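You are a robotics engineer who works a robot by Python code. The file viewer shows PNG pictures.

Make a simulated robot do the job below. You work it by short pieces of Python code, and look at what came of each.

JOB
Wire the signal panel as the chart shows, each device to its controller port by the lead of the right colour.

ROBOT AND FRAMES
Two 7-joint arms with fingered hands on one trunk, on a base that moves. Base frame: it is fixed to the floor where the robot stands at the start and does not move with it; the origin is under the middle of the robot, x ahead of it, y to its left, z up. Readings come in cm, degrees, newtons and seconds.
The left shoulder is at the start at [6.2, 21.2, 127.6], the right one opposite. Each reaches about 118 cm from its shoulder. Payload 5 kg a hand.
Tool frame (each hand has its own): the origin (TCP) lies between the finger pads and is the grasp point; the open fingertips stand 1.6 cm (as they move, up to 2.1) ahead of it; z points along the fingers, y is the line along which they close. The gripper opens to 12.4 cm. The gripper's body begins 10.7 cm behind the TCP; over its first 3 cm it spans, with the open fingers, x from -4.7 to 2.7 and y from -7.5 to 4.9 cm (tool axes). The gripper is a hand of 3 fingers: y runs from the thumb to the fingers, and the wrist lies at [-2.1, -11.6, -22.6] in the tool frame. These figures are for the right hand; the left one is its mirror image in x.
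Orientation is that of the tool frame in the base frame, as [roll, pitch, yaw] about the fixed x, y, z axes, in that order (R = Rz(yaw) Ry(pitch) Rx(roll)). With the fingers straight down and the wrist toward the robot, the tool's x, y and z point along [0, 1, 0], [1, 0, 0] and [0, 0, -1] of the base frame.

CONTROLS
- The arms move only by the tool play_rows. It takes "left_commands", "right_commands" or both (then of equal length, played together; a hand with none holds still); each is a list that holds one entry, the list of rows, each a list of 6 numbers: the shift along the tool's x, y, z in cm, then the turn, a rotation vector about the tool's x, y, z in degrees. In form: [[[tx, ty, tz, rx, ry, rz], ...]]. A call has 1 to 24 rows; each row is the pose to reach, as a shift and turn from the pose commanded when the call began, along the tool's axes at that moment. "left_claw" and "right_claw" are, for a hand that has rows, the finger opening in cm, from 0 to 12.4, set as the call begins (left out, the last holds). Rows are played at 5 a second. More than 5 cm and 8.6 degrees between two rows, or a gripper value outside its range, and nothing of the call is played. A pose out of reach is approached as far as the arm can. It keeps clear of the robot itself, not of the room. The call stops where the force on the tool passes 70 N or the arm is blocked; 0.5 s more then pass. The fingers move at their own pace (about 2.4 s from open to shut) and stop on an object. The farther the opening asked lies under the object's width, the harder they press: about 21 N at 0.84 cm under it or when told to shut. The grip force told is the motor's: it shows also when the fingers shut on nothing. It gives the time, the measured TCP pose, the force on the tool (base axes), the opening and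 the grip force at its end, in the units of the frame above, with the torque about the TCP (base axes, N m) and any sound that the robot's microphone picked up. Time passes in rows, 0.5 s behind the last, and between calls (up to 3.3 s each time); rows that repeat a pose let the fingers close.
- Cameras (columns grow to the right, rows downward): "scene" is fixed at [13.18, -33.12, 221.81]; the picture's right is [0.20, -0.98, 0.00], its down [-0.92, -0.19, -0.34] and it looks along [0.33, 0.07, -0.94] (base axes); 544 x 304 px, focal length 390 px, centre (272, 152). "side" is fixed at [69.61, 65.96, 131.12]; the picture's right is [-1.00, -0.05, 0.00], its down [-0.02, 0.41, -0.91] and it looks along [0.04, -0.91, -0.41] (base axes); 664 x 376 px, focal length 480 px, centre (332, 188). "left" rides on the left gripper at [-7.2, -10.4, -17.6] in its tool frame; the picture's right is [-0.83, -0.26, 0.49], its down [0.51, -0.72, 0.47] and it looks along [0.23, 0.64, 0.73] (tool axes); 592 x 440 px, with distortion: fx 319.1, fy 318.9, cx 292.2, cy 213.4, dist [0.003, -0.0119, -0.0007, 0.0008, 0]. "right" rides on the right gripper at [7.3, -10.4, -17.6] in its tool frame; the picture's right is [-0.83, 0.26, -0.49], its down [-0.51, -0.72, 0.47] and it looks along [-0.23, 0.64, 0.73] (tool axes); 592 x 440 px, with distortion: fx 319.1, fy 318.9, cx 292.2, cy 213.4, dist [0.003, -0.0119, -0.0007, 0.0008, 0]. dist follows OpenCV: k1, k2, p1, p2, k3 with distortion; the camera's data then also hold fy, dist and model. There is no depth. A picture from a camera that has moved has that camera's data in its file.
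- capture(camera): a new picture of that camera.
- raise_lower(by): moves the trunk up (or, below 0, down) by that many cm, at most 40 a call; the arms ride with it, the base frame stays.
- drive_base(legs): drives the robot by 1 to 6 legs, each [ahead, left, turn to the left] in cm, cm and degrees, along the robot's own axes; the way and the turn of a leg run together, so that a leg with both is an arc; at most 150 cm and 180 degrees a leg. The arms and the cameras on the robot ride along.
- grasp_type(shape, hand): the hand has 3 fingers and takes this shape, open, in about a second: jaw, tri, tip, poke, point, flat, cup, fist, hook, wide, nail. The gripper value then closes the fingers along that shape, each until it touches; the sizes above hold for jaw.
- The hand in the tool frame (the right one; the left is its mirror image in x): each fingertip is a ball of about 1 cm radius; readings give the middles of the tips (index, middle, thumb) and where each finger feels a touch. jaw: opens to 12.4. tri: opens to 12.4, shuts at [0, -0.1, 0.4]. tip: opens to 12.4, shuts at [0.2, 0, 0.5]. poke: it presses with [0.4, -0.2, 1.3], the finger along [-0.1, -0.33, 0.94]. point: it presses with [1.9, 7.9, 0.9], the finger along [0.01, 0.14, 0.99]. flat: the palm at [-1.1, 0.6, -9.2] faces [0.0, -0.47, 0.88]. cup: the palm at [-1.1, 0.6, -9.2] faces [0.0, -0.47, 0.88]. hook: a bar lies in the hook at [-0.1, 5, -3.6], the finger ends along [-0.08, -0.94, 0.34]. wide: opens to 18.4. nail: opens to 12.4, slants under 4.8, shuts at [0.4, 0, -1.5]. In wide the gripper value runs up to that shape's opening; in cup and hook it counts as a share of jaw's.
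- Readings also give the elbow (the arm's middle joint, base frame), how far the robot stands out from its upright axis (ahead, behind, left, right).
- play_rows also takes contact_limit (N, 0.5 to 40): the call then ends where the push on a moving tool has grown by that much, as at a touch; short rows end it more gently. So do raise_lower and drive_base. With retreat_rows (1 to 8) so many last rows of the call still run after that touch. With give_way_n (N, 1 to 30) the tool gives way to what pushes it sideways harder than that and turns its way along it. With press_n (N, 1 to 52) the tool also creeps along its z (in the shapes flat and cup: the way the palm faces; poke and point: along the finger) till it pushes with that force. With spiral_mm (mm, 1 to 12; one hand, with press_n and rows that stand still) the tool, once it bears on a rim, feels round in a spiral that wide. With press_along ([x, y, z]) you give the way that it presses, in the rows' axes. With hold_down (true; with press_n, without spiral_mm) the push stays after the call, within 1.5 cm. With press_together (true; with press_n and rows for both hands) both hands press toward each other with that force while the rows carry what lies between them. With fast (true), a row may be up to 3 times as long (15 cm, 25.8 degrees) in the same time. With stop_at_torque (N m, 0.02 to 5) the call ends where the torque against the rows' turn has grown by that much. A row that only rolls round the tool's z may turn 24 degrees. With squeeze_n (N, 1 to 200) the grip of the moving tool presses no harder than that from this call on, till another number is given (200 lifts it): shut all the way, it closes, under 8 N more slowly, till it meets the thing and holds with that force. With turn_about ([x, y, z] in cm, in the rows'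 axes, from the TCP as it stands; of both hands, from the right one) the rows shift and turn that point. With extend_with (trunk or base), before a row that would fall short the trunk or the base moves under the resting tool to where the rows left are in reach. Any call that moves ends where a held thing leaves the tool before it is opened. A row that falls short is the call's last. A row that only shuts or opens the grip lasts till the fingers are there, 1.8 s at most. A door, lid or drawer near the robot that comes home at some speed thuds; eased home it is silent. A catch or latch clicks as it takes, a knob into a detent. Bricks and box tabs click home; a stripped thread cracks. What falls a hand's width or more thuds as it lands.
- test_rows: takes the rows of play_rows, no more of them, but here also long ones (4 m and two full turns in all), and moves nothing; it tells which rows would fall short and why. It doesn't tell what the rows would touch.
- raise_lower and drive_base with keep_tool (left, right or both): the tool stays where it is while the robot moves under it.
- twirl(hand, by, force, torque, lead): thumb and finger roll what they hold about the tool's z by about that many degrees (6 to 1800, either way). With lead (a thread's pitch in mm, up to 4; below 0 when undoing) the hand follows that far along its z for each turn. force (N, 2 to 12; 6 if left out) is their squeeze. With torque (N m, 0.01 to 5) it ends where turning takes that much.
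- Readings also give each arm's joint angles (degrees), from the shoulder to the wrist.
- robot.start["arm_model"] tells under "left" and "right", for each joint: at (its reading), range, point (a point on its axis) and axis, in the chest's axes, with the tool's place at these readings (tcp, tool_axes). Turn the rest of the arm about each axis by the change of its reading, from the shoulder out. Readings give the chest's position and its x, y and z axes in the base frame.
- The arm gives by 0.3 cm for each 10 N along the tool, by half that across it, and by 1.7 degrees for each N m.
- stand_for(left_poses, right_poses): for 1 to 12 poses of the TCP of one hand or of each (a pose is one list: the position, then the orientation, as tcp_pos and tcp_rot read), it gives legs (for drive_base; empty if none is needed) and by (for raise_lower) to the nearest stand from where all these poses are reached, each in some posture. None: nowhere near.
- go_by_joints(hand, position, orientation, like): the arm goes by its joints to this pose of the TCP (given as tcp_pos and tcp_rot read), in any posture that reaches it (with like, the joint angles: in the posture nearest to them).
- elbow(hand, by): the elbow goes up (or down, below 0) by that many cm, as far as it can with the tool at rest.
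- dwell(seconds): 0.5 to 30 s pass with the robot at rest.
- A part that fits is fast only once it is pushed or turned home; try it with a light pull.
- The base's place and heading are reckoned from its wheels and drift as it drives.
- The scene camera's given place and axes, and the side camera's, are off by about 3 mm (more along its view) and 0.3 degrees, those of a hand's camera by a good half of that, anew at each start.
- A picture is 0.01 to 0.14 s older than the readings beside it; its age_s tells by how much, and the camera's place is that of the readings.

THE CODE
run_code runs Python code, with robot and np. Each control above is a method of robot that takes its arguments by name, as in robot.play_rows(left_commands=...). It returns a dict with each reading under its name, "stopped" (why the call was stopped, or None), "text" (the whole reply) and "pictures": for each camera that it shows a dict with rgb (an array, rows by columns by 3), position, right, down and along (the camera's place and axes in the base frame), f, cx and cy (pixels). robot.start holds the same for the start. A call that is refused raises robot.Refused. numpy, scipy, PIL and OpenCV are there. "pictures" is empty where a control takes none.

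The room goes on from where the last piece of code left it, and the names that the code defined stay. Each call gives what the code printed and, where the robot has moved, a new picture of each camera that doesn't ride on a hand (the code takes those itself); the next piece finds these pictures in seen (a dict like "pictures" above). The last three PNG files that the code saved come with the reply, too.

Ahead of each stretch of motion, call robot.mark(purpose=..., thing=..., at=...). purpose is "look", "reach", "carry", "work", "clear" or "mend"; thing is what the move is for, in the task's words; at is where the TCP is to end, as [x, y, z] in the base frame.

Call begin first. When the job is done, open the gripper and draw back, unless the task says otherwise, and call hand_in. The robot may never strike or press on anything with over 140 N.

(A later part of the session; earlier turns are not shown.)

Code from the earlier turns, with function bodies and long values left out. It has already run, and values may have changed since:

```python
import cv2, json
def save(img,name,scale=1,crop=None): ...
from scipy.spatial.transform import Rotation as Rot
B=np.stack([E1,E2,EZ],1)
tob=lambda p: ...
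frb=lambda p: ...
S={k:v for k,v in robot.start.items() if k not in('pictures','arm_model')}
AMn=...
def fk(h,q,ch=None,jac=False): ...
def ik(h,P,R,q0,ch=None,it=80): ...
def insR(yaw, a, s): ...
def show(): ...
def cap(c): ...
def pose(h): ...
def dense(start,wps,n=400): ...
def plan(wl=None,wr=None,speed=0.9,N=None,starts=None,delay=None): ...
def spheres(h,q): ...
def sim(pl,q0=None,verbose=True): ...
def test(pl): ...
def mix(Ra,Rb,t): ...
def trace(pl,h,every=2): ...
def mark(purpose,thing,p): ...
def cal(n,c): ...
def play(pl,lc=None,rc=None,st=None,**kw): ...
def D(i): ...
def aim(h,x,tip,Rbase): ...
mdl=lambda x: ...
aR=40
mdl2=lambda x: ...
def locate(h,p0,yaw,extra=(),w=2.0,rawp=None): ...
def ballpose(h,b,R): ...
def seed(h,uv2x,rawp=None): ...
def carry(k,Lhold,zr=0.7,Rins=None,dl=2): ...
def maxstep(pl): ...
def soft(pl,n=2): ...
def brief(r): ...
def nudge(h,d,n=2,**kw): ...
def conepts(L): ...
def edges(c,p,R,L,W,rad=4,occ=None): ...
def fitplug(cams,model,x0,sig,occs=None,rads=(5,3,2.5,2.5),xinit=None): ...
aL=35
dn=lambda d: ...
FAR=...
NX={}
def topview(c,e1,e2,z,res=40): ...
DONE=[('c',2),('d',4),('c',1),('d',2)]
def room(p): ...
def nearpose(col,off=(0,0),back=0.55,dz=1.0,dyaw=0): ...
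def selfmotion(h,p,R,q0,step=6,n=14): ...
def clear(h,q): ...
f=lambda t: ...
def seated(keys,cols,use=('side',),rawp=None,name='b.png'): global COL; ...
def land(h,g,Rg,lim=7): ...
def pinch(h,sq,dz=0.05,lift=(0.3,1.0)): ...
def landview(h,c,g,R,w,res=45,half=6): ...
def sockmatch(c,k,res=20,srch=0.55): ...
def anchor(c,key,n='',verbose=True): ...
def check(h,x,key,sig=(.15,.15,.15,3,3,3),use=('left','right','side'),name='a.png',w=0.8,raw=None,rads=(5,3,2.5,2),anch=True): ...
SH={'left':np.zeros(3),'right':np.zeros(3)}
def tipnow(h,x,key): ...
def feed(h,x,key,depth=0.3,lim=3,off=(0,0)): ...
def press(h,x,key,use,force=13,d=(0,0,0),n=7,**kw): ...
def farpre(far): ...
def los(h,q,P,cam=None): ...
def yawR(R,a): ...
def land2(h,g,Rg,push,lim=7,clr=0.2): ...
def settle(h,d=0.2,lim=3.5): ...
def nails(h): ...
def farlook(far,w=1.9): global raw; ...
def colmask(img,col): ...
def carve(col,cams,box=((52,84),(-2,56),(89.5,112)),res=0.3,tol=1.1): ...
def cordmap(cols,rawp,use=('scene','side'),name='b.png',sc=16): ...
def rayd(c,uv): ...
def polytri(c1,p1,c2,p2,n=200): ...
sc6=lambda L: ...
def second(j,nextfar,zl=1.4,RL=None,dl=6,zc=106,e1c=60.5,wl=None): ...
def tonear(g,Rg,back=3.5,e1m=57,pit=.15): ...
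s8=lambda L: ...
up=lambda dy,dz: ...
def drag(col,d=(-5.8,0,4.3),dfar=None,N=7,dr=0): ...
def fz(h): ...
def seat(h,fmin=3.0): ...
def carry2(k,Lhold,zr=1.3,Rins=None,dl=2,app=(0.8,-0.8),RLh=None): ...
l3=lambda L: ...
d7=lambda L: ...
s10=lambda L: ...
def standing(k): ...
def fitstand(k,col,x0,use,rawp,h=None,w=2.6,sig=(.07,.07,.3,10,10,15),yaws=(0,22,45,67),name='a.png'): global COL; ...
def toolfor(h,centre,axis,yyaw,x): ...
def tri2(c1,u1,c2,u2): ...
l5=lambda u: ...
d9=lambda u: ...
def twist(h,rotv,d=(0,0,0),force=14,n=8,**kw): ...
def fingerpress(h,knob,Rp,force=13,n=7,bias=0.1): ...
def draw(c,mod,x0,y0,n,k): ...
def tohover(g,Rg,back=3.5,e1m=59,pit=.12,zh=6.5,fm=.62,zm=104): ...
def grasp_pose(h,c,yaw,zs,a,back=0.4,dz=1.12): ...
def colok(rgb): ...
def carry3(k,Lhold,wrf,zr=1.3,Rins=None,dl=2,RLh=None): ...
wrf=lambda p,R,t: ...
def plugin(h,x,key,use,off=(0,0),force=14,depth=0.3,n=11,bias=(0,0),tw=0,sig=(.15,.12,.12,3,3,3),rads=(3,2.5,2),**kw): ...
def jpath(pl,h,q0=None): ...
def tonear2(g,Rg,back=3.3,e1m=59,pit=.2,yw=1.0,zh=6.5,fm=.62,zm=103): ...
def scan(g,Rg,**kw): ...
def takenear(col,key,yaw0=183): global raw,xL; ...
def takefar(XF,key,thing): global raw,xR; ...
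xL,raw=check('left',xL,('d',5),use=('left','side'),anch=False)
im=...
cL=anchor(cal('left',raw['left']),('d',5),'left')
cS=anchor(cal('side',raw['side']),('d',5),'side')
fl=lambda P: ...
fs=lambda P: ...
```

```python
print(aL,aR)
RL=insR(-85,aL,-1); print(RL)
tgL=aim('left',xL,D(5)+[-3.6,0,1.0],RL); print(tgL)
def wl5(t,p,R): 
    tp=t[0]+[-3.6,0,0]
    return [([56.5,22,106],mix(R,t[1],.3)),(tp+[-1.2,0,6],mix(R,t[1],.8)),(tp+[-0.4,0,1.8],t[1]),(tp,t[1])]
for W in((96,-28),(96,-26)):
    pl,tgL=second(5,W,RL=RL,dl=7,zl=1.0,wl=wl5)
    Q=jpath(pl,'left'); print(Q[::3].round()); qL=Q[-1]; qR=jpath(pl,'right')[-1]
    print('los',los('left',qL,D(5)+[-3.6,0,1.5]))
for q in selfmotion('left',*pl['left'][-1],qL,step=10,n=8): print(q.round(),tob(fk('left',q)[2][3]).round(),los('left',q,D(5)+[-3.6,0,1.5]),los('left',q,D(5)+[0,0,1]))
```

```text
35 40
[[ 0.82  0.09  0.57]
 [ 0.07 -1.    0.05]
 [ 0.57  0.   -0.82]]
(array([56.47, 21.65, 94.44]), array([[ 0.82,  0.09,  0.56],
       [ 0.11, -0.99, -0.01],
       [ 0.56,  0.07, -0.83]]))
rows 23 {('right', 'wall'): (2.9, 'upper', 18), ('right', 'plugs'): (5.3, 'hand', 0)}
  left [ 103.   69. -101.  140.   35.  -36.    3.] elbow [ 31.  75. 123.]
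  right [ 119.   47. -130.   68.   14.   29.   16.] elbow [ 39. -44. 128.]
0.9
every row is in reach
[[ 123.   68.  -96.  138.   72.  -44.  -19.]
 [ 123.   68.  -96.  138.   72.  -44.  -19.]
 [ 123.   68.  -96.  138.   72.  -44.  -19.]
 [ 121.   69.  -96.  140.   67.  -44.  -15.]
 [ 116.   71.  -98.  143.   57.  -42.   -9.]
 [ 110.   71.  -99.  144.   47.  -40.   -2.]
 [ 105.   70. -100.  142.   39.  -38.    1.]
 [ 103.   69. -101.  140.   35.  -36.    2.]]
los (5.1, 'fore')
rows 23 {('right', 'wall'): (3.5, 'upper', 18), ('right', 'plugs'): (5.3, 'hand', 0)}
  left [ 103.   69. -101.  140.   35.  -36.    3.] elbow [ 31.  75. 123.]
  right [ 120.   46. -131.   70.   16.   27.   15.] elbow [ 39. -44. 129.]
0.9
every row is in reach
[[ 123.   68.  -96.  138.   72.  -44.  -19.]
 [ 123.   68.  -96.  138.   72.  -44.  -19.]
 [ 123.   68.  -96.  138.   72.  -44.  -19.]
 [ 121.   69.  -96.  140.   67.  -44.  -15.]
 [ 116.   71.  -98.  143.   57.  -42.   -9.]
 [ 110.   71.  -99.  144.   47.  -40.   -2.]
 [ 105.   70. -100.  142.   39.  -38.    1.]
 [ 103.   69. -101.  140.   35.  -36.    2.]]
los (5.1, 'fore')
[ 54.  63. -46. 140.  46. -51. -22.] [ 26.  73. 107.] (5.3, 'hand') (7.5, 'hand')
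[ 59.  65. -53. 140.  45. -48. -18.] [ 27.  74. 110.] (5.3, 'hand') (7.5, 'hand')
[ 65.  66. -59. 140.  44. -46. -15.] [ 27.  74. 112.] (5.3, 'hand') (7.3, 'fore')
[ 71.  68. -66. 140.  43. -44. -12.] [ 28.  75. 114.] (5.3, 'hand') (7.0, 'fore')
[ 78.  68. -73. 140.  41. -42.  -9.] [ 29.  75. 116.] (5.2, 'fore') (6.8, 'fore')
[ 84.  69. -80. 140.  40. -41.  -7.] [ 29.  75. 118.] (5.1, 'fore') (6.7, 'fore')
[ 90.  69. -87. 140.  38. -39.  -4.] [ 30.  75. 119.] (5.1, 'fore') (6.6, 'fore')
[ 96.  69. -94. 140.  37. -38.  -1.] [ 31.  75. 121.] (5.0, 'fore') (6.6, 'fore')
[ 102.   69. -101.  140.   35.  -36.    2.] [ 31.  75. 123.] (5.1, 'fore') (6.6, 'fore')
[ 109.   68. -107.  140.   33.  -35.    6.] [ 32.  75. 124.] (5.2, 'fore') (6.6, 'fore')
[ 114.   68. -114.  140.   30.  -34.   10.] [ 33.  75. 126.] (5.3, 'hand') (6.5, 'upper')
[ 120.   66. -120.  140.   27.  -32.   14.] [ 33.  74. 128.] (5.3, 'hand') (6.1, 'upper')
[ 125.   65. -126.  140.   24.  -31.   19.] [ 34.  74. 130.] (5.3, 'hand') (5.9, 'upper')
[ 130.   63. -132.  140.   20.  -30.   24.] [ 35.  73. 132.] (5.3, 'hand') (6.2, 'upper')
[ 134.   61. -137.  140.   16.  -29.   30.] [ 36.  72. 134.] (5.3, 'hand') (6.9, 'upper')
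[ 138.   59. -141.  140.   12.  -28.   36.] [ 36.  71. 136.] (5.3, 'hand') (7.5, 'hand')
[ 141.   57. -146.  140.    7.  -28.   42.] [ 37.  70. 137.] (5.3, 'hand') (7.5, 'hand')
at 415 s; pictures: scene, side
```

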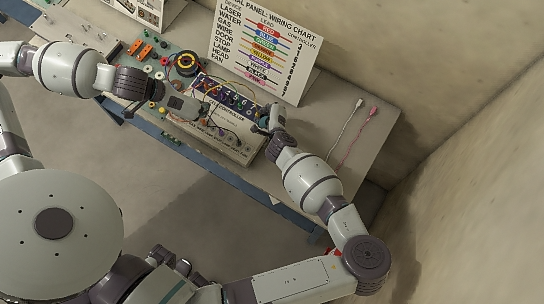

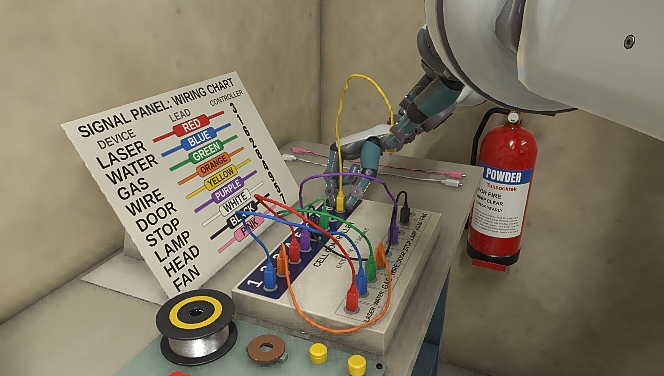

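```python
def follow(h,q,start,way):
    d=dense(start,way); q=np.array(q,float); o=[]
    idx=np.linspace(0,len(d[0])-1,25).astype(int)
    for i in idx:
        q,ok=ik(h,frb(d[0][i]),B@d[1][int(i)].as_matrix(),q); o.append(q)
    return np.array(o),ok
def armgap(qL,qR):
    return min((round(float(np.linalg.norm(c-c2)-r-r2),1),n,n2) for c,r,n in spheres('left',qL) for c2,r2,n2 in spheres('right',qR))
QL={}
for col in('pink','white'):
    g,Rg=nearpose(col,(0,0),back=0.45,dz=0.95); pre=g+Rg@[0,0,-2.6]+[0,0,0.9]; hov=pre+[0.8,0.3,6.5]
    Q,ok=follow('left',qL,pl['left'][-1],[([58,-5,103],mix(RL,Rg,.42)),(hov,mix(RL,Rg,.95)),(pre,Rg),(g,Rg)]); QL[col]=Q
    print(col,ok,Q[::4].round(),tob(fk('left',Q[-1])[2][3]).round(),tob(fk('left',Q[-1])[2][5]).round(),clear('left',Q[-1]))
for W in((100,-25.2),(98,-25.2),(96,-25.2),(94,-25.2),(96,-28),(98,-28),(100,-28)):
    hv,Rh=farpre(W); Q,ok=follow('right',S['right_joint angles'],pose('right'),[([77,0,105],mix(pose('right')[1],Rh,.28)),([86,-15,102],mix(pose('right')[1],Rh,.75)),(hv,Rh)])
    print(W,ok,Q[-1].round(),tob(fk('right',Q[-1])[2][3]).round(),clear('right',Q[-1]),min(armgap(q,Q[-1]) for q in QL['pink']))
```

```text
pink True [[ 102.   69. -101.  140.   35.  -36.    2.]
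 [ 113.   51.  -98.  133.   59.  -48.    6.]
 [ 116.   35.  -95.  120.   82.  -51.    3.]
 [ 113.   23.  -91.  102.  102.  -55.   -4.]
 [ 105.    8.  -87.   76.  120.  -65.  -13.]
 [  98.   -5.  -84.   52.  130.  -76.  -21.]
 [  91.   -7.  -86.   45.  130.  -77.  -26.]] [ 51.  20. 109.] [ 77. -14.  99.] {'bench': 3.4, 'box': 6.2, 'plugs': 3.7}
white True [[ 102.   69. -101.  140.   35.  -36.    2.]
 [ 112.   50.  -97.  133.   58.  -48.    6.]
 [ 116.   35.  -94.  119.   81.  -51.    4.]
 [ 113.   24.  -91.  102.  102.  -55.   -5.]
 [ 105.   12.  -87.   80.  120.  -65.  -14.]
 [  98.    3.  -85.   60.  130.  -76.  -20.]
 [  91.    0.  -86.   54.  131.  -76.  -25.]] [ 52.  27. 109.] [78. -8. 99.] {'bench': 3.4, 'box': 5.0, 'plugs': 2.6}
(100, -25.2) True [ 116.   41. -127.   62.   11.   30.   20.] [ 42. -41. 127.] {} (4.7, 'hand', 'fore')
(98, -25.2) True [ 117.   44. -127.   66.   11.   28.   19.] [ 40. -43. 127.] {'wall': 5.8} (4.5, 'fore', 'hand')
(96, -25.2) True [ 118.   47. -127.   71.   10.   26.   19.] [ 39. -44. 128.] {'wall': 4.3, 'ext': 6.2} (3.5, 'fore', 'hand')
(94, -25.2) True [ 119.   49. -127.   75.    9.   24.   18.] [ 37. -46. 128.] {'wall': 3.0, 'ext': 5.3} (2.2, 'wrist', 'hand')
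(96, -28) True [ 118.   47. -127.   68.   10.   29.   18.] [ 38. -45. 128.] {'wall': 3.9, 'ext': 6.0} (5.6, 'wrist', 'hand')
(98, -28) True [ 117.   45. -127.   64.   11.   31.   19.] [ 40. -43. 127.] {'wall': 5.4} (6.8, 'fore', 'hand')
(100, -28) True [ 116.   42. -127.   59.   12.   33.   19.] [ 41. -41. 126.] {'wall': 6.9} (6.7, 'hand', 'fore')
at 415 s; pictures: none, as the robot has not moved
```

```python
def wl5(t,p,R): 
    tp=t[0]+[-3.2,0,0]
    return [([57.3,22,106],mix(R,t[1],.3)),(tp+[-0.3,0,6],mix(R,t[1],.8)),(tp+[-0.1,0,1.8],t[1]),(tp,t[1])]
pl,tgL=second(5,FAR['pink'],RL=RL,dl=8,zl=0.9,wl=wl5); print(jpath(pl,'left')[:,3].max())
mark('carry','yellow lead, second plug to DOOR',pl['left'][-1][0])
r=play(pl,rc=1.9); show()
xL,raw=check('left',xL,('d',5),use=('left','side'))
save(raw['left']['rgb'],'b.png',2)
```

```text
rows 23 {('right', 'wall'): (3.6, 'upper', 4), ('right', 'plugs'): (5.3, 'hand', 0)}
  left [ 102.   69. -101.  139.   35.  -36.    2.] elbow [ 32.  75. 123.]
  right [ 118.   40. -130.   61.   16.   31.   17.] elbow [ 42. -40. 128.]
0.9
every row is in reach
142.06491556179455
left tcp [56.8  21.4  94.23] q [102.  69. -99. 139.  35. -36.   2.] elbow [ 32.  75. 122.] wrist [ 45.  34. 113.] F [-0.36  0.4  -0.4 ] w 0.62 g 5.5
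right tcp [ 96.6 -25.3  89.6] q [ 116.   41. -127.   62.   12.   30.   19.] elbow [ 42. -41. 127.] wrist [ 81. -37. 105.] F [ 0.01 -1.49  0.3 ] w 1.9 g 0.0
   left anchor [ 0.1  -0.12] n 1 sd [0. 0.]
   side no socket seen
left x [ 0.89 -0.08 -0.96  7.18 -1.15 -5.  ] rms 0.15 n [42, 13] axis [-0.04  0.01 -1.  ] tip-sock [-3.1   0.    0.92]
at 422 s; pictures: scene, side, a.png, b.png
```

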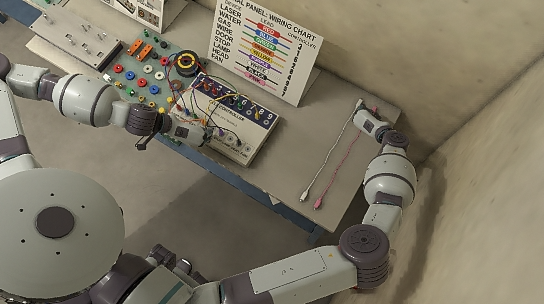

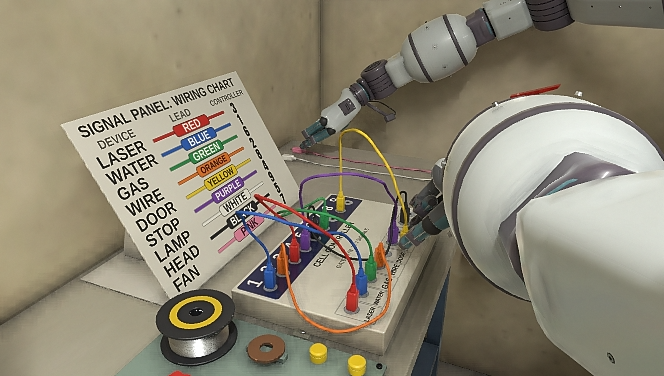

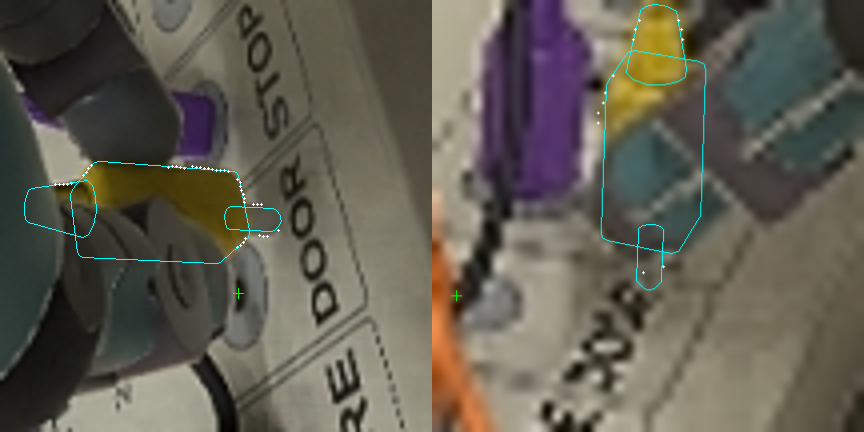

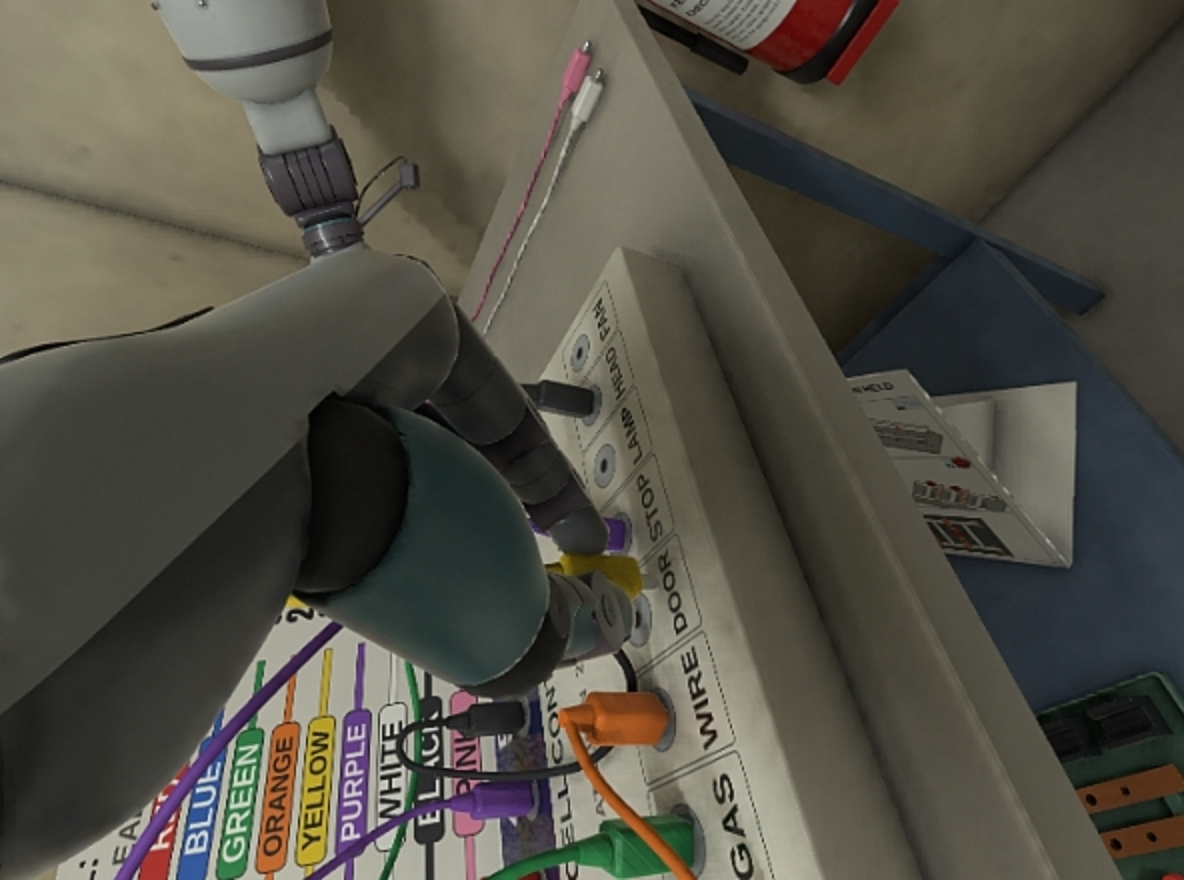

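```python
r=robot.capture(camera='left'); print(r.keys()); print(r['text'][:900])
c=r['pictures']['left']; p,R=pose('left')
print(p, p+R@np.array([-7.2,-10.4,-17.6]), tob(c['position']), R.T@(tob(c['position'])-p), R.T@(B.T@np.array(c['along'])))
```

```text
dict_keys(['stopped', 'text', 'taken', 'pictures'])
taken
[56.8  21.4  94.23] [ 40.11  31.1  104.08] [ 40.26  31.27 104.14] [ -7.02 -10.55 -17.57] [0.23 0.64 0.73]
at 422 s; pictures: none, as the robot has not moved
```

```python
p,R=pose('left'); g,Rg=aim('left',xL,D(5)-SH['left']+[0,0,0.8],R); print(g-p)
mark('carry','yellow lead, second plug to DOOR',g)
rows=[(p+(g-p)*t,mix(R,Rg,t)) for t in(.2,.45,.7,.9,1)]
r=play({'left':rows},contact_limit=4); show()
xL2,raw=check('left',xL,('d',5),use=('left','side'))
save(np.hstack([cv2.resize(raw['left']['rgb'][150:440,220:440],None,fx=3,fy=3,interpolation=cv2.INTER_CUBIC),cv2.resize(raw['side']['rgb'][170:315,330:440],None,fx=6,fy=6,interpolation=cv2.INTER_CUBIC)]),'b.png')
```

```text
[ 2.98  0.03 -0.16]
left tcp [59.88 21.58 94.13] q [101.  68. -99. 136.  35. -34.   1.] elbow [ 32.  74. 122.] wrist [ 47.  34. 113.] F [-0.44  0.05 -1.5 ] w 0.56 g 5.6
right tcp [ 96.6  -25.3   89.62] q [ 116.   41. -127.   62.   12.   30.   19.] elbow [ 42. -41. 127.] wrist [ 81. -37. 105.] F [-0.23  0.34  0.2 ] w 1.9 g 0.1
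   left anchor [ 0.02 -0.04] n 1 sd [0. 0.]
   side no socket seen
left x [ 1.04 -0.06 -0.86  6.77  0.61 -5.26] rms 0.16 n [46, 13] axis [ 0.03  0.   -1.  ] tip-sock [0.15 0.02 0.71]
at 424 s; pictures: scene, side, a.png, b.png
```

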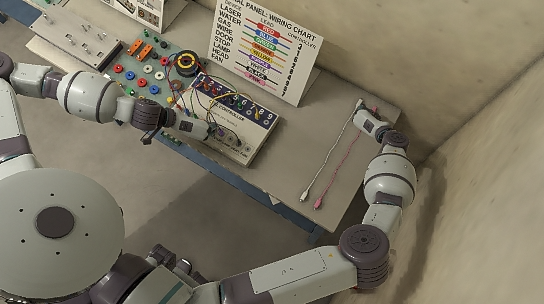

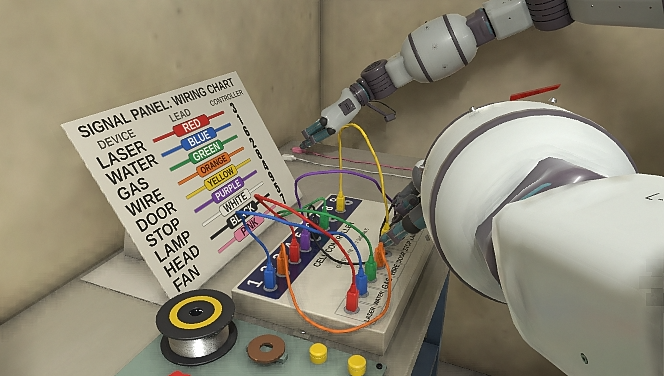

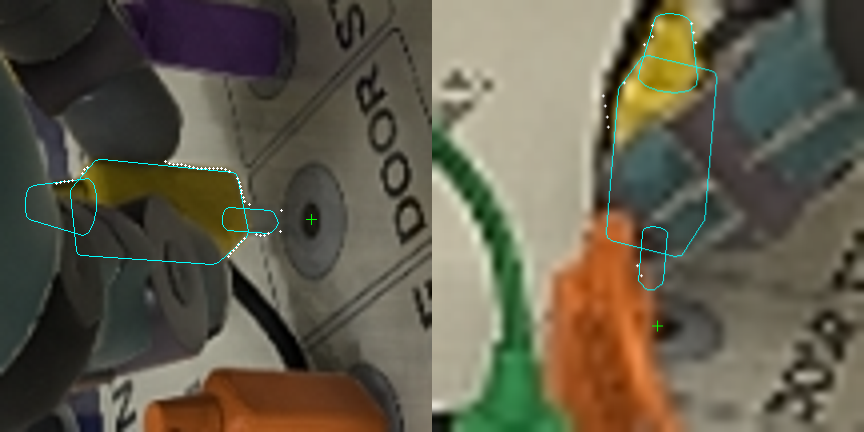

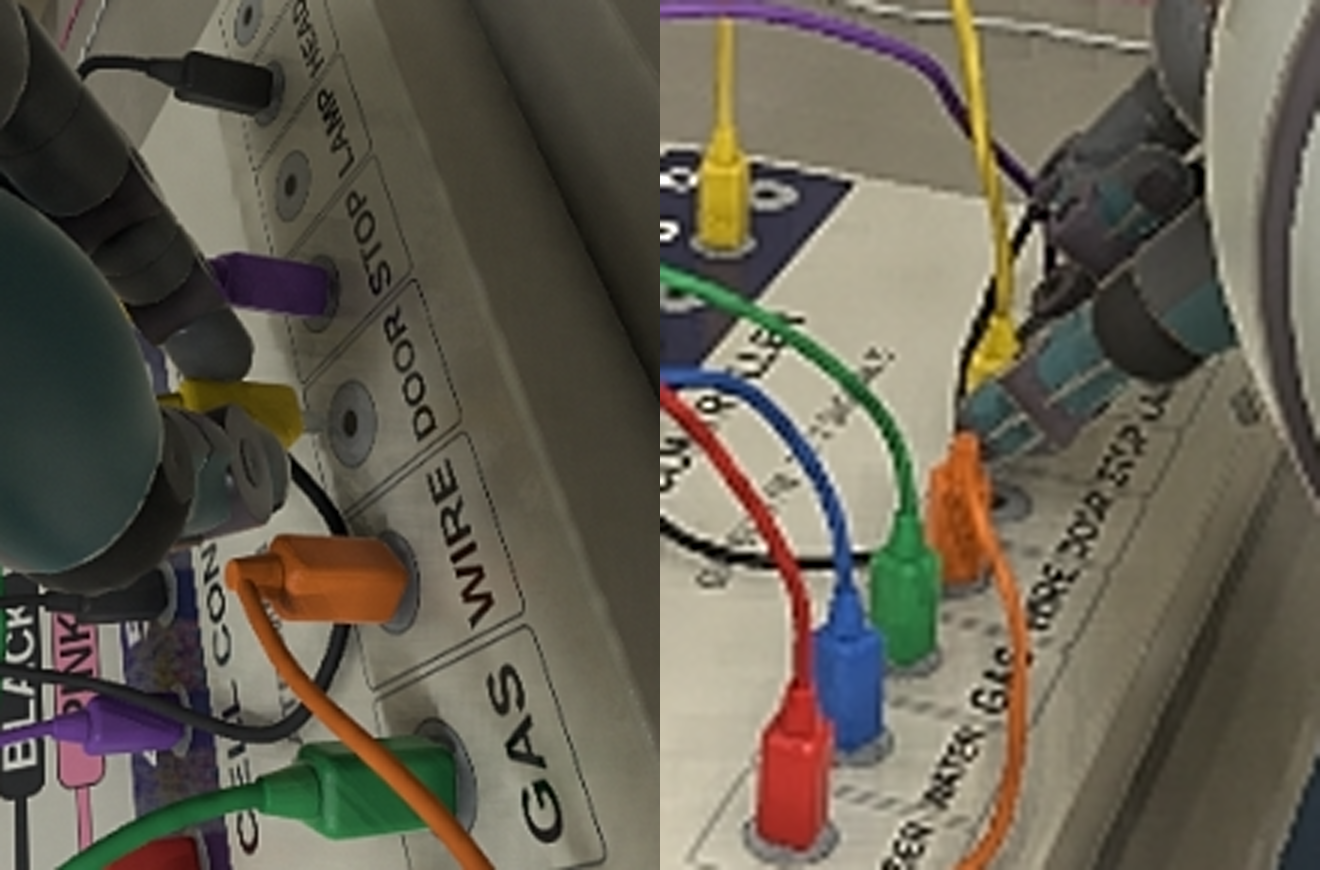

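```python
xL=xL2.copy(); xL[0]=1.0
p,R=pose('left')
xL,ok=plugin('left',xL,('d',5),('left','side'),force=13.5,depth=0.38,n=12,bias=-0.05*R[:2,1],tw=5,squeeze_n=16); print(ok)
```

```text
NOTE stopped in row 4 (left hand): the force on the tool changed by as much as was asked; the commanded pose now lies on the row's line, as far along as the tool got ["stopped in row 4 (left hand): the force on the tool changed by as much as was asked; the commanded pose now lies on the row's line, as far along as the tool got"]
fed: tip-sock [-0.16  0.05 -0.17] F [ 0.26 -0.12  0.9 ] g 7.8
   left anchor [ 0.14 -0.16] n 1 sd [0. 0.]
   side no socket seen
left x [ 0.93  0.07 -1.01  7.63 -0.86 -7.59] rms 0.18 n [37, 14] axis [-0.02  0.04 -1.  ] tip-sock [-0.18  0.16 -0.08]
['time_s: 428.2']
tcp [59.71 21.54 92.75] F [-2.16  1.55 13.6 ] T [-0.02 -0.04  0.01] g 16.3 [[-0.35, 1.52, 0.58], [1.27, -0.38, -7.14], [0.25, -1.16, 0.36]] [[-0.09, 0.85, 0.54], None, [0.04, -0.54, 0.38]]
   left anchor [-0.13  0.07] n 1 sd [0. 0.]
   side no socket seen
left x [  0.96   0.01  -0.88  10.11   3.2  -12.25] rms 0.13 n [20, 10] axis [ 0.07  0.03 -1.  ] tip-sock [ 0.24 -0.2  -0.58]
False
at 428 s; pictures: scene, side, b.png, a.png
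```

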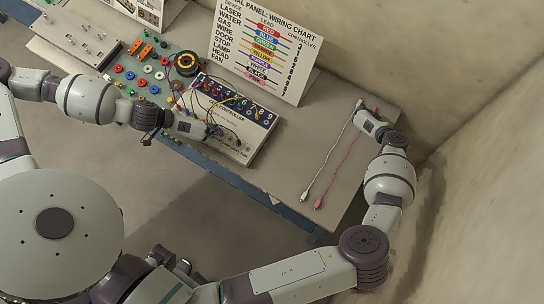

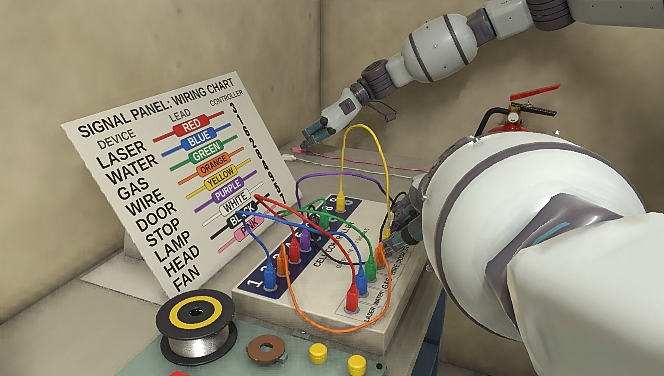

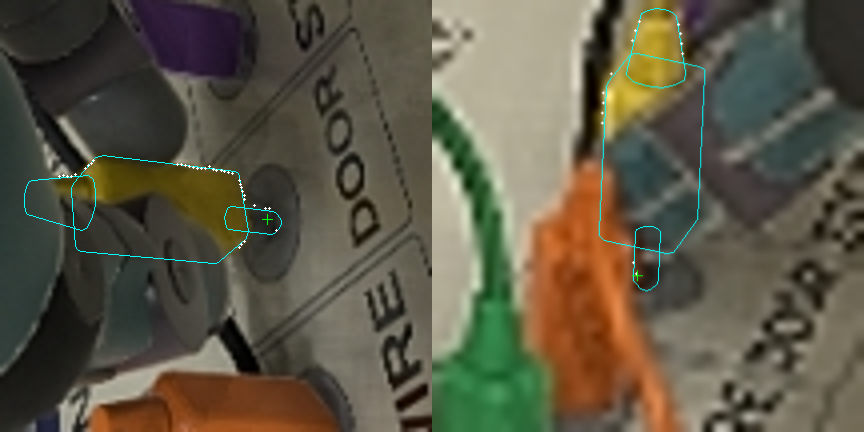

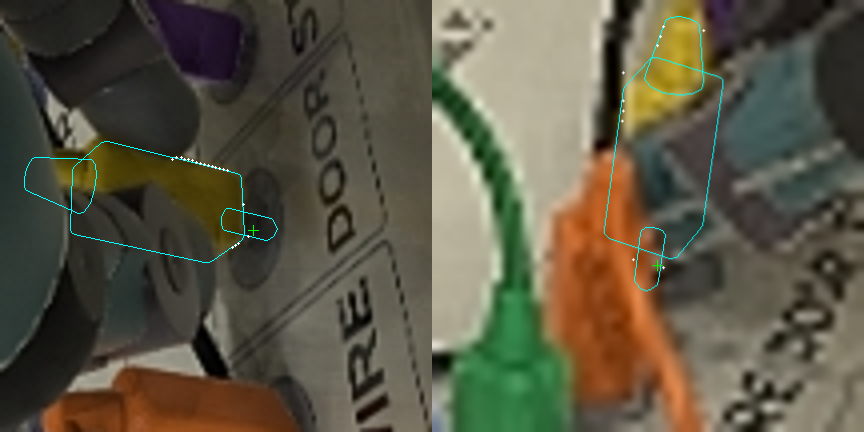

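```python
raw={n:cap(n) for n in('left','side')}
x,pc,Rc=fitstand(('d',5),'yellow',[0,0,0.45,0,0,0],('left','side'),raw,h='left',w=0.8,yaws=(-85,-75,-95))
save(np.hstack([cv2.resize(raw['left']['rgb'][215:365,240:360],None,fx=6,fy=6,interpolation=cv2.INTER_CUBIC),cv2.resize(raw['side']['rgb'][200:290,350:422],None,fx=10,fy=10,interpolation=cv2.INTER_CUBIC)]),'b.png')
```

```text
   [ -0.01  -0.03   0.49   7.53  -0.49 -96.23] 0.13 [34, 11]
   [ -0.01  -0.02   0.49   7.49  -0.64 -95.07] 0.11 [33, 11]
   [  -0.02   -0.04    0.5     7.07   -0.84 -101.65] 0.15 [33, 11]
('d', 5) yellow gap 0.49 axis [ 0.01  0.13 -0.99] y-yaw -6.2 centre [60.62 21.37 91.86]
at 428 s; pictures: a.png, b.png
```

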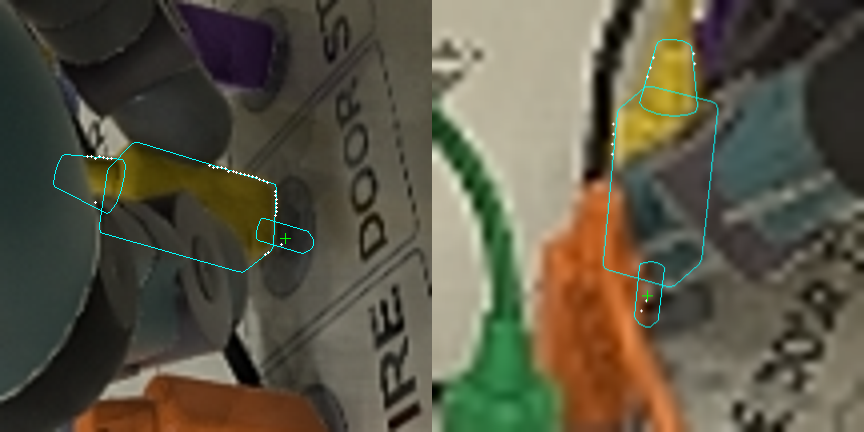

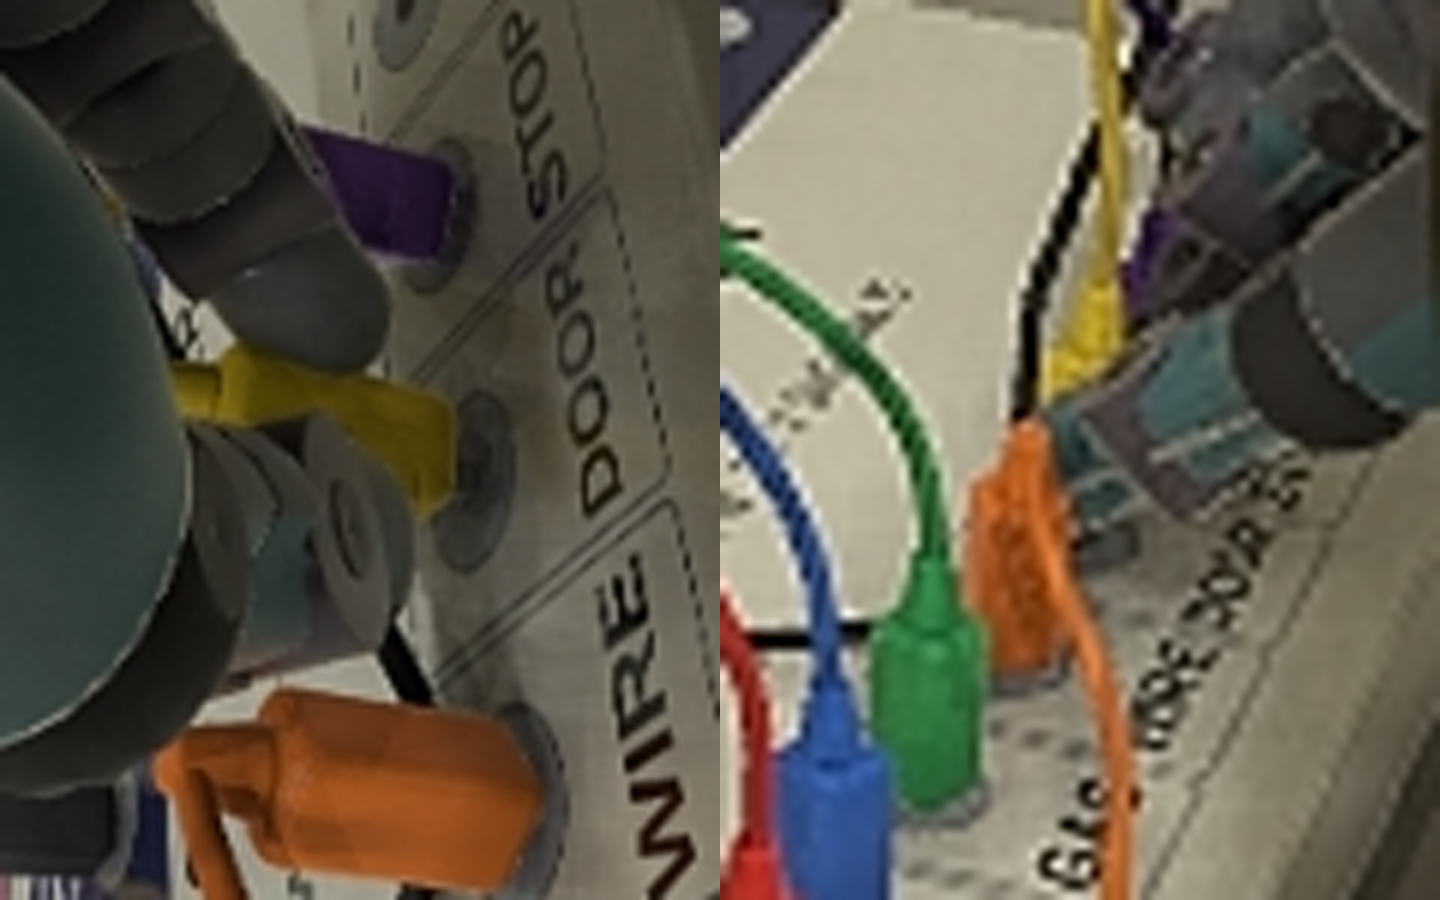

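```python
r=twist('left',(0,0,0),d=(-0.08,0.26,-0.15),force=13.5,n=7,squeeze_n=16)
raw={n:cap(n) for n in('left','side')}
x,pc,Rc=fitstand(('d',5),'yellow',[0,0,0.2,0,0,0],('left','side'),raw,h='left',w=0.8,yaws=(-85,-95))
```

```text
['time_s: 429.8', 'heard: snap']
tcp [59.7  21.78 92.22] F [-1.85 -0.47  9.7 ] T [-0.08 -0.04  0.03] g 15.6 [[-0.35, 1.52, 0.58], [1.27, -0.38, -7.14], [0.26, -1.33, 0.29]] [[-0.14, 0.89, 0.66], None, [0.11, -0.5, 0.38]]
   [ -0.03  -0.03   0.11   4.74  -0.79 -95.43] 0.14 [28, 12]
   [ -0.02  -0.05   0.1    3.94  -1.42 -98.31] 0.1 [27, 10]
('d', 5) yellow gap 0.11 axis [ 0.01  0.08 -1.  ] y-yaw -5.4 centre [60.6  21.49 91.5 ]
at 430 s; pictures: scene, side, a.png
```

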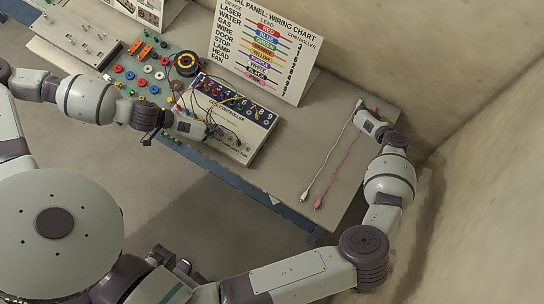

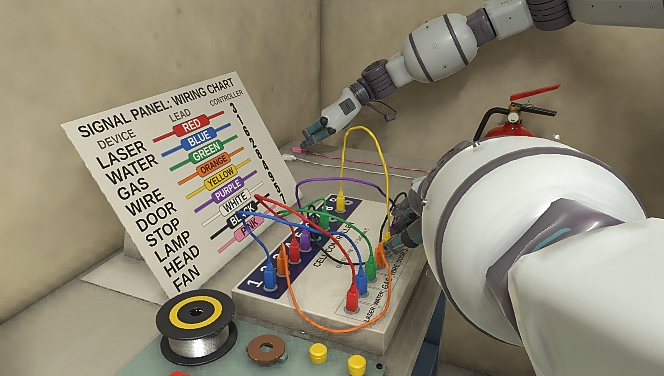

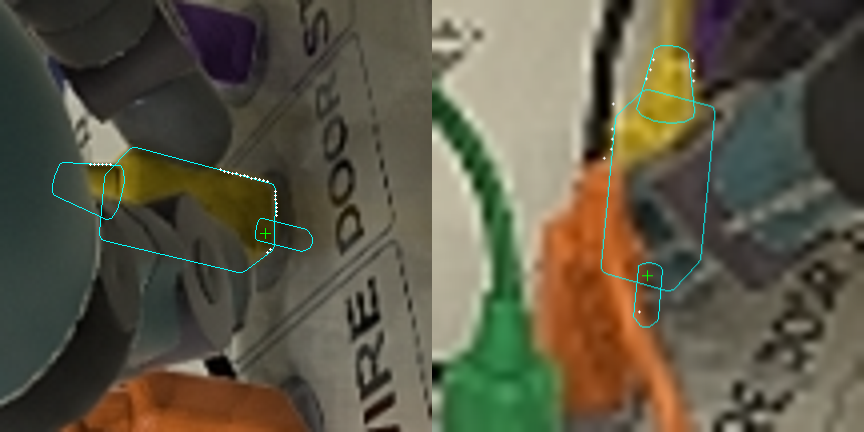

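```python
DONE.append(('d',5))
g,Rg=nearpose('pink',(0,0),back=0.45,dz=0.95)
def tonear3(g,Rg,pit=.3,fm=.6,zm=101,e1m=56,zh=6.0):
    p,R=pose('left'); pre=g+Rg@[0,0,-2.6]+[0,0,0.9]; hov=pre+[0.3,0.6,zh]; f=lambda t:p[1]+(hov[1]-p[1])*t
    wl=[(p+[-0.5,0,0.8],R),(p+[-3.6,-0.3,3.8],R),([e1m,f(.22),zm-1],mix(R,Rg,pit*.15)),([e1m,f(fm),zm],mix(R,Rg,pit)),(hov,mix(R,Rg,.93)),(pre,Rg)]
    return soft(plan(wl,None,speed=0.95,delay={'left':1})),pre
for pit in(.25,.4):
    pl,pre=tonear3(g,Rg,pit=pit); sim(pl); trace(pl,'left',3)
test(pl)
```

```text
rows 21 {('left', 'bench'): (5.8, 'hand', 20), ('left', 'plugs'): (4.5, 'hand', 0), 'arms': (5.1, 'hand', 'fore', 16)}
  left [ 92.  -9. -83.  41. 129. -81. -26.] elbow [ 51.  19. 110.]
    0 [60. 22. 92.] [ 97.  69. -98. 134.  30. -26.   4.] [ 31.  75. 121.] 
    3 [56. 18. 98.] [102.  68. -96. 142.  34. -35.   7.] [ 32.  75. 122.] 
    6 [ 56.   5. 101.] [105.  47. -92. 136.  42. -48.  17.] [ 45.  63. 122.] 
    9 [ 56.  -8. 101.] [109.  29. -91. 119.  66. -49.  15.] [ 53.  50. 123.] 
    12 [ 58. -16. 100.] [106.  16. -87.  96.  98. -53.  -2.] [ 56.  40. 121.] 
    15 [ 60. -22.  98.] [ 99.   3. -82.  69. 118. -67. -15.] [ 55.  29. 115.] 
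    18 [ 60. -25.  91.] [ 92.  -8. -81.  43. 127. -81. -24.] [ 52.  20. 110.] 
    20 [ 60. -25.  90.] [ 91.  -9. -81.  41. 127. -81. -25.] [ 51.  19. 110.] 
rows 19 {('left', 'bench'): (5.8, 'hand', 18), ('left', 'plugs'): (4.5, 'hand', 0), 'arms': (5.2, 'hand', 'fore', 14)}
  left [ 93.  -9. -85.  41. 131. -80. -26.] elbow [ 51.  19. 111.]
    0 [60. 22. 92.] [ 97.  69. -98. 134.  30. -26.   4.] [ 31.  75. 121.] 
    3 [56. 18. 98.] [102.  67. -96. 141.  36. -36.   7.] [ 33.  74. 122.] 
    6 [ 56.   4. 101.] [109.  46. -93. 133.  54. -46.  14.] [ 47.  62. 123.] 
    9 [ 56.  -7. 101.] [111.  29. -92. 113.  88. -47.   4.] [ 54.  50. 124.] 
    12 [ 58. -18.  99.] [104.  12. -86.  84. 114. -59. -10.] [ 56.  36. 119.] 
    15 [ 60. -25.  94.] [ 95.  -6. -83.  49. 128. -77. -22.] [ 53.  22. 112.] 
    18 [ 60. -25.  90.] [ 92.  -9. -83.  41. 129. -81. -26.] [ 51.  19. 110.] 
every row is in reach
at 430 s; pictures: scene, side
```

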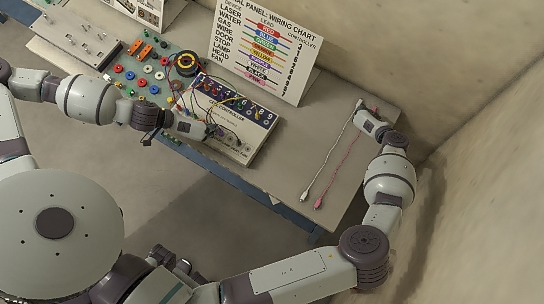

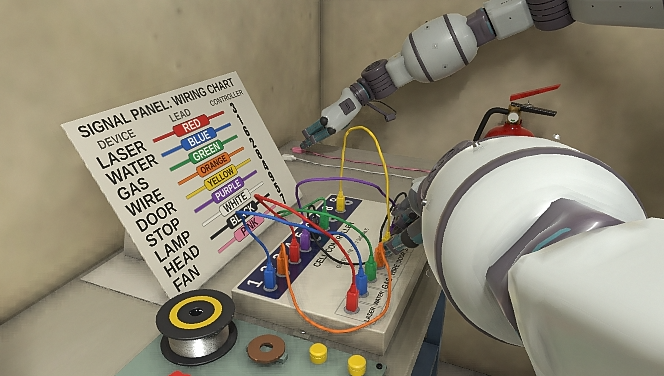

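```python
mark('reach','pink lead, near plug',g)
r=play(pl,lc=1.8); show()
COL='pink'
raw={'left':cap('left'),'right':cap('right')}
x,im=locate('left',NX['pink'],180,w=1.8); print(x); save(im,'a.png')
save(np.hstack([raw['left']['rgb'],raw['right']['rgb']]),'b.png',1.5)
```

```text
left tcp [ 60.01 -24.78  88.75] q [ 92.  -9. -82.  39. 129. -81. -26.] elbow [ 51.  19. 110.] wrist [ 80. -14. 101.] F [ 0.29 -0.21  0.  ] w 1.57 g 0.0
right tcp [ 96.66 -25.23  89.6 ] q [ 116.   41. -127.   62.   12.   30.   19.] elbow [ 42. -41. 126.] wrist [ 81. -37. 105.] F [ 0.37  0.45 -0.3 ] w 1.9 g 0.1
left pink [ 56.84 -24.58  86.68 178.57] 0.19 [63]
[ 56.84 -24.58  86.68 178.57]
at 435 s; pictures: scene, side, a.png, b.png
```

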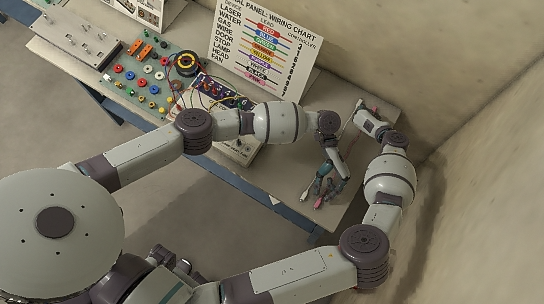

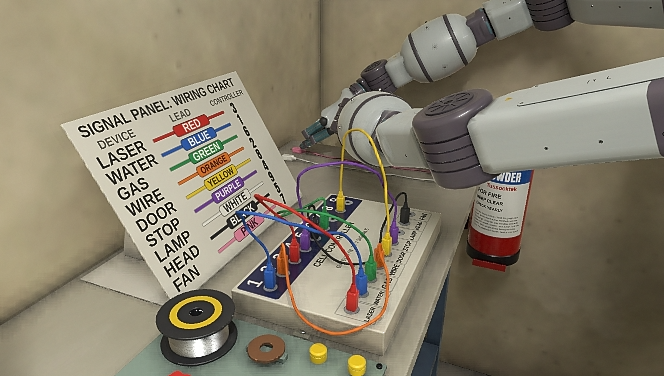

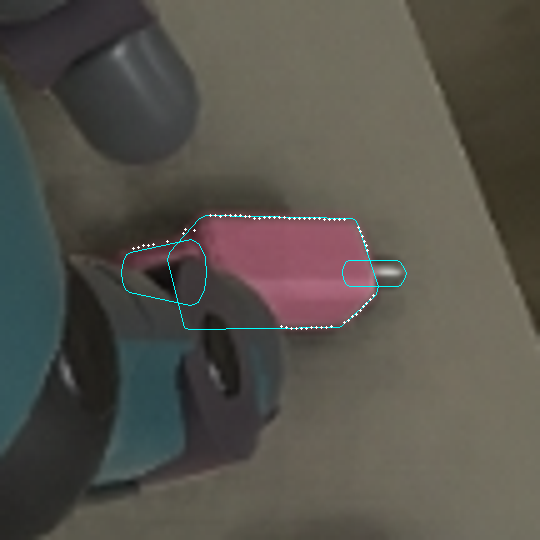

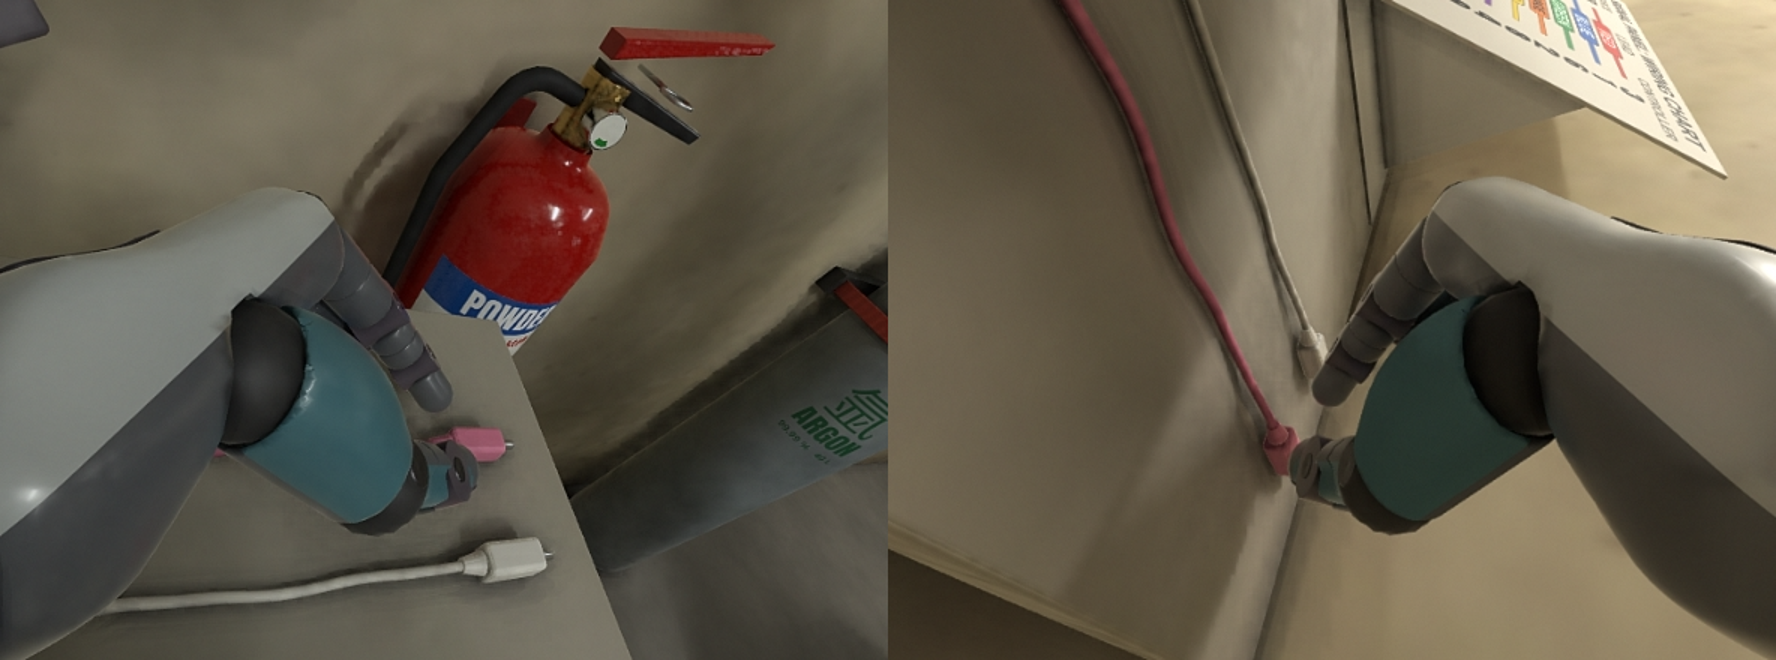

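```python
p,R=pose('left'); print(pre,p,p+R@np.array([-7.2,-10.4,-17.6]),tob(raw['left']['position']))
print(np.degrees(Rot.from_matrix(R@Rg.T).as_rotvec()),AMn['left']['rng'].T)
print(r['text'])
```

```text
[ 59.73 -24.88  89.59] [ 60.01 -24.78  88.75] [ 70.32 -15.33 105.31] [ 70.3  -15.13 105.2 ]
[0.04 0.26 0.32] [[ -66.  -23. -147.    2. -164. -115. -172.]
 [ 170.  147.  147.  144.  164.  115.  172.]]
time_s: 435.4
left_tcp_pos: [47.84, -43.89, 88.75]
left_tcp_rot: [-173.8, 55.1, -14.7]
left_wrist_force: [0.2, -0.3, 0.0]
left_torque: [-0.04, 0.02, 0.03]
left_gripper_width: 1.57
left_finger_force: 0.0
left_shape: tip
left_fingertips: [[-0.2, 1.85, 0.57], [1.28, -0.4, -5.68], [-0.07, -1.98, 0.4]]
left_joint angles: [91.5, -9.4, -82.5, 39.3, 128.6, -81.0, -26.4]
left_elbow: [54.49, 0.13, 109.66]
right_tcp_pos: [82.1, -56.91, 89.6]
right_tcp_rot: [176.9, 49.7, 157.0]
right_wrist_force: [0.5, 0.3, -0.3]
right_torque: [-0.01, -0.02, -0.02]
right_gripper_width: 1.9
right_finger_force: 0.1
right_shape: tip
right_fingertips: [[0.33, 1.91, 0.55], [-1.34, -0.4, -5.76], [0.04, -2.02, 0.28]]
right_joint angles: [116.0, 41.2, -126.8, 61.5, 12.0, 29.7, 19.3]
right_elbow: [25.27, -52.91, 126.31]
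left joints allow a turn about the tool's z of: [10.0, -70.0]
trunk travel left (down, up): [-46.4, 10.0]
robot x, y, heading: [5.23, 11.03, -24.1]
stands out: [100.1, 26.0, 28.7, 59.7]
chest position: [9.35, 9.41, 128.09]
chest axes: [[0.8341, -0.3699, -0.4092], [0.4054, 0.9141, 0.0001], [0.3741, -0.166, 0.9124]]
at 435 s; pictures: none, as the robot has not moved
```

```python
ok=takenear('pink',('d',9),179); print(ok)
```

```text
left pink [ 56.84 -24.59  86.68 178.48] 0.15 [64]
tcp-g [-0.03 -0.05  0.26] F [-0.12 -1.43  4.  ] tips z [1.25 1.35] [[0.51, 1.92, 1.58], None, None]
left pink [ 56.77 -24.75  86.68 176.97] 0.34 [52]
[-0.04 -0.21 -0.18]
None
at 437 s; pictures: scene, side, b.png
```

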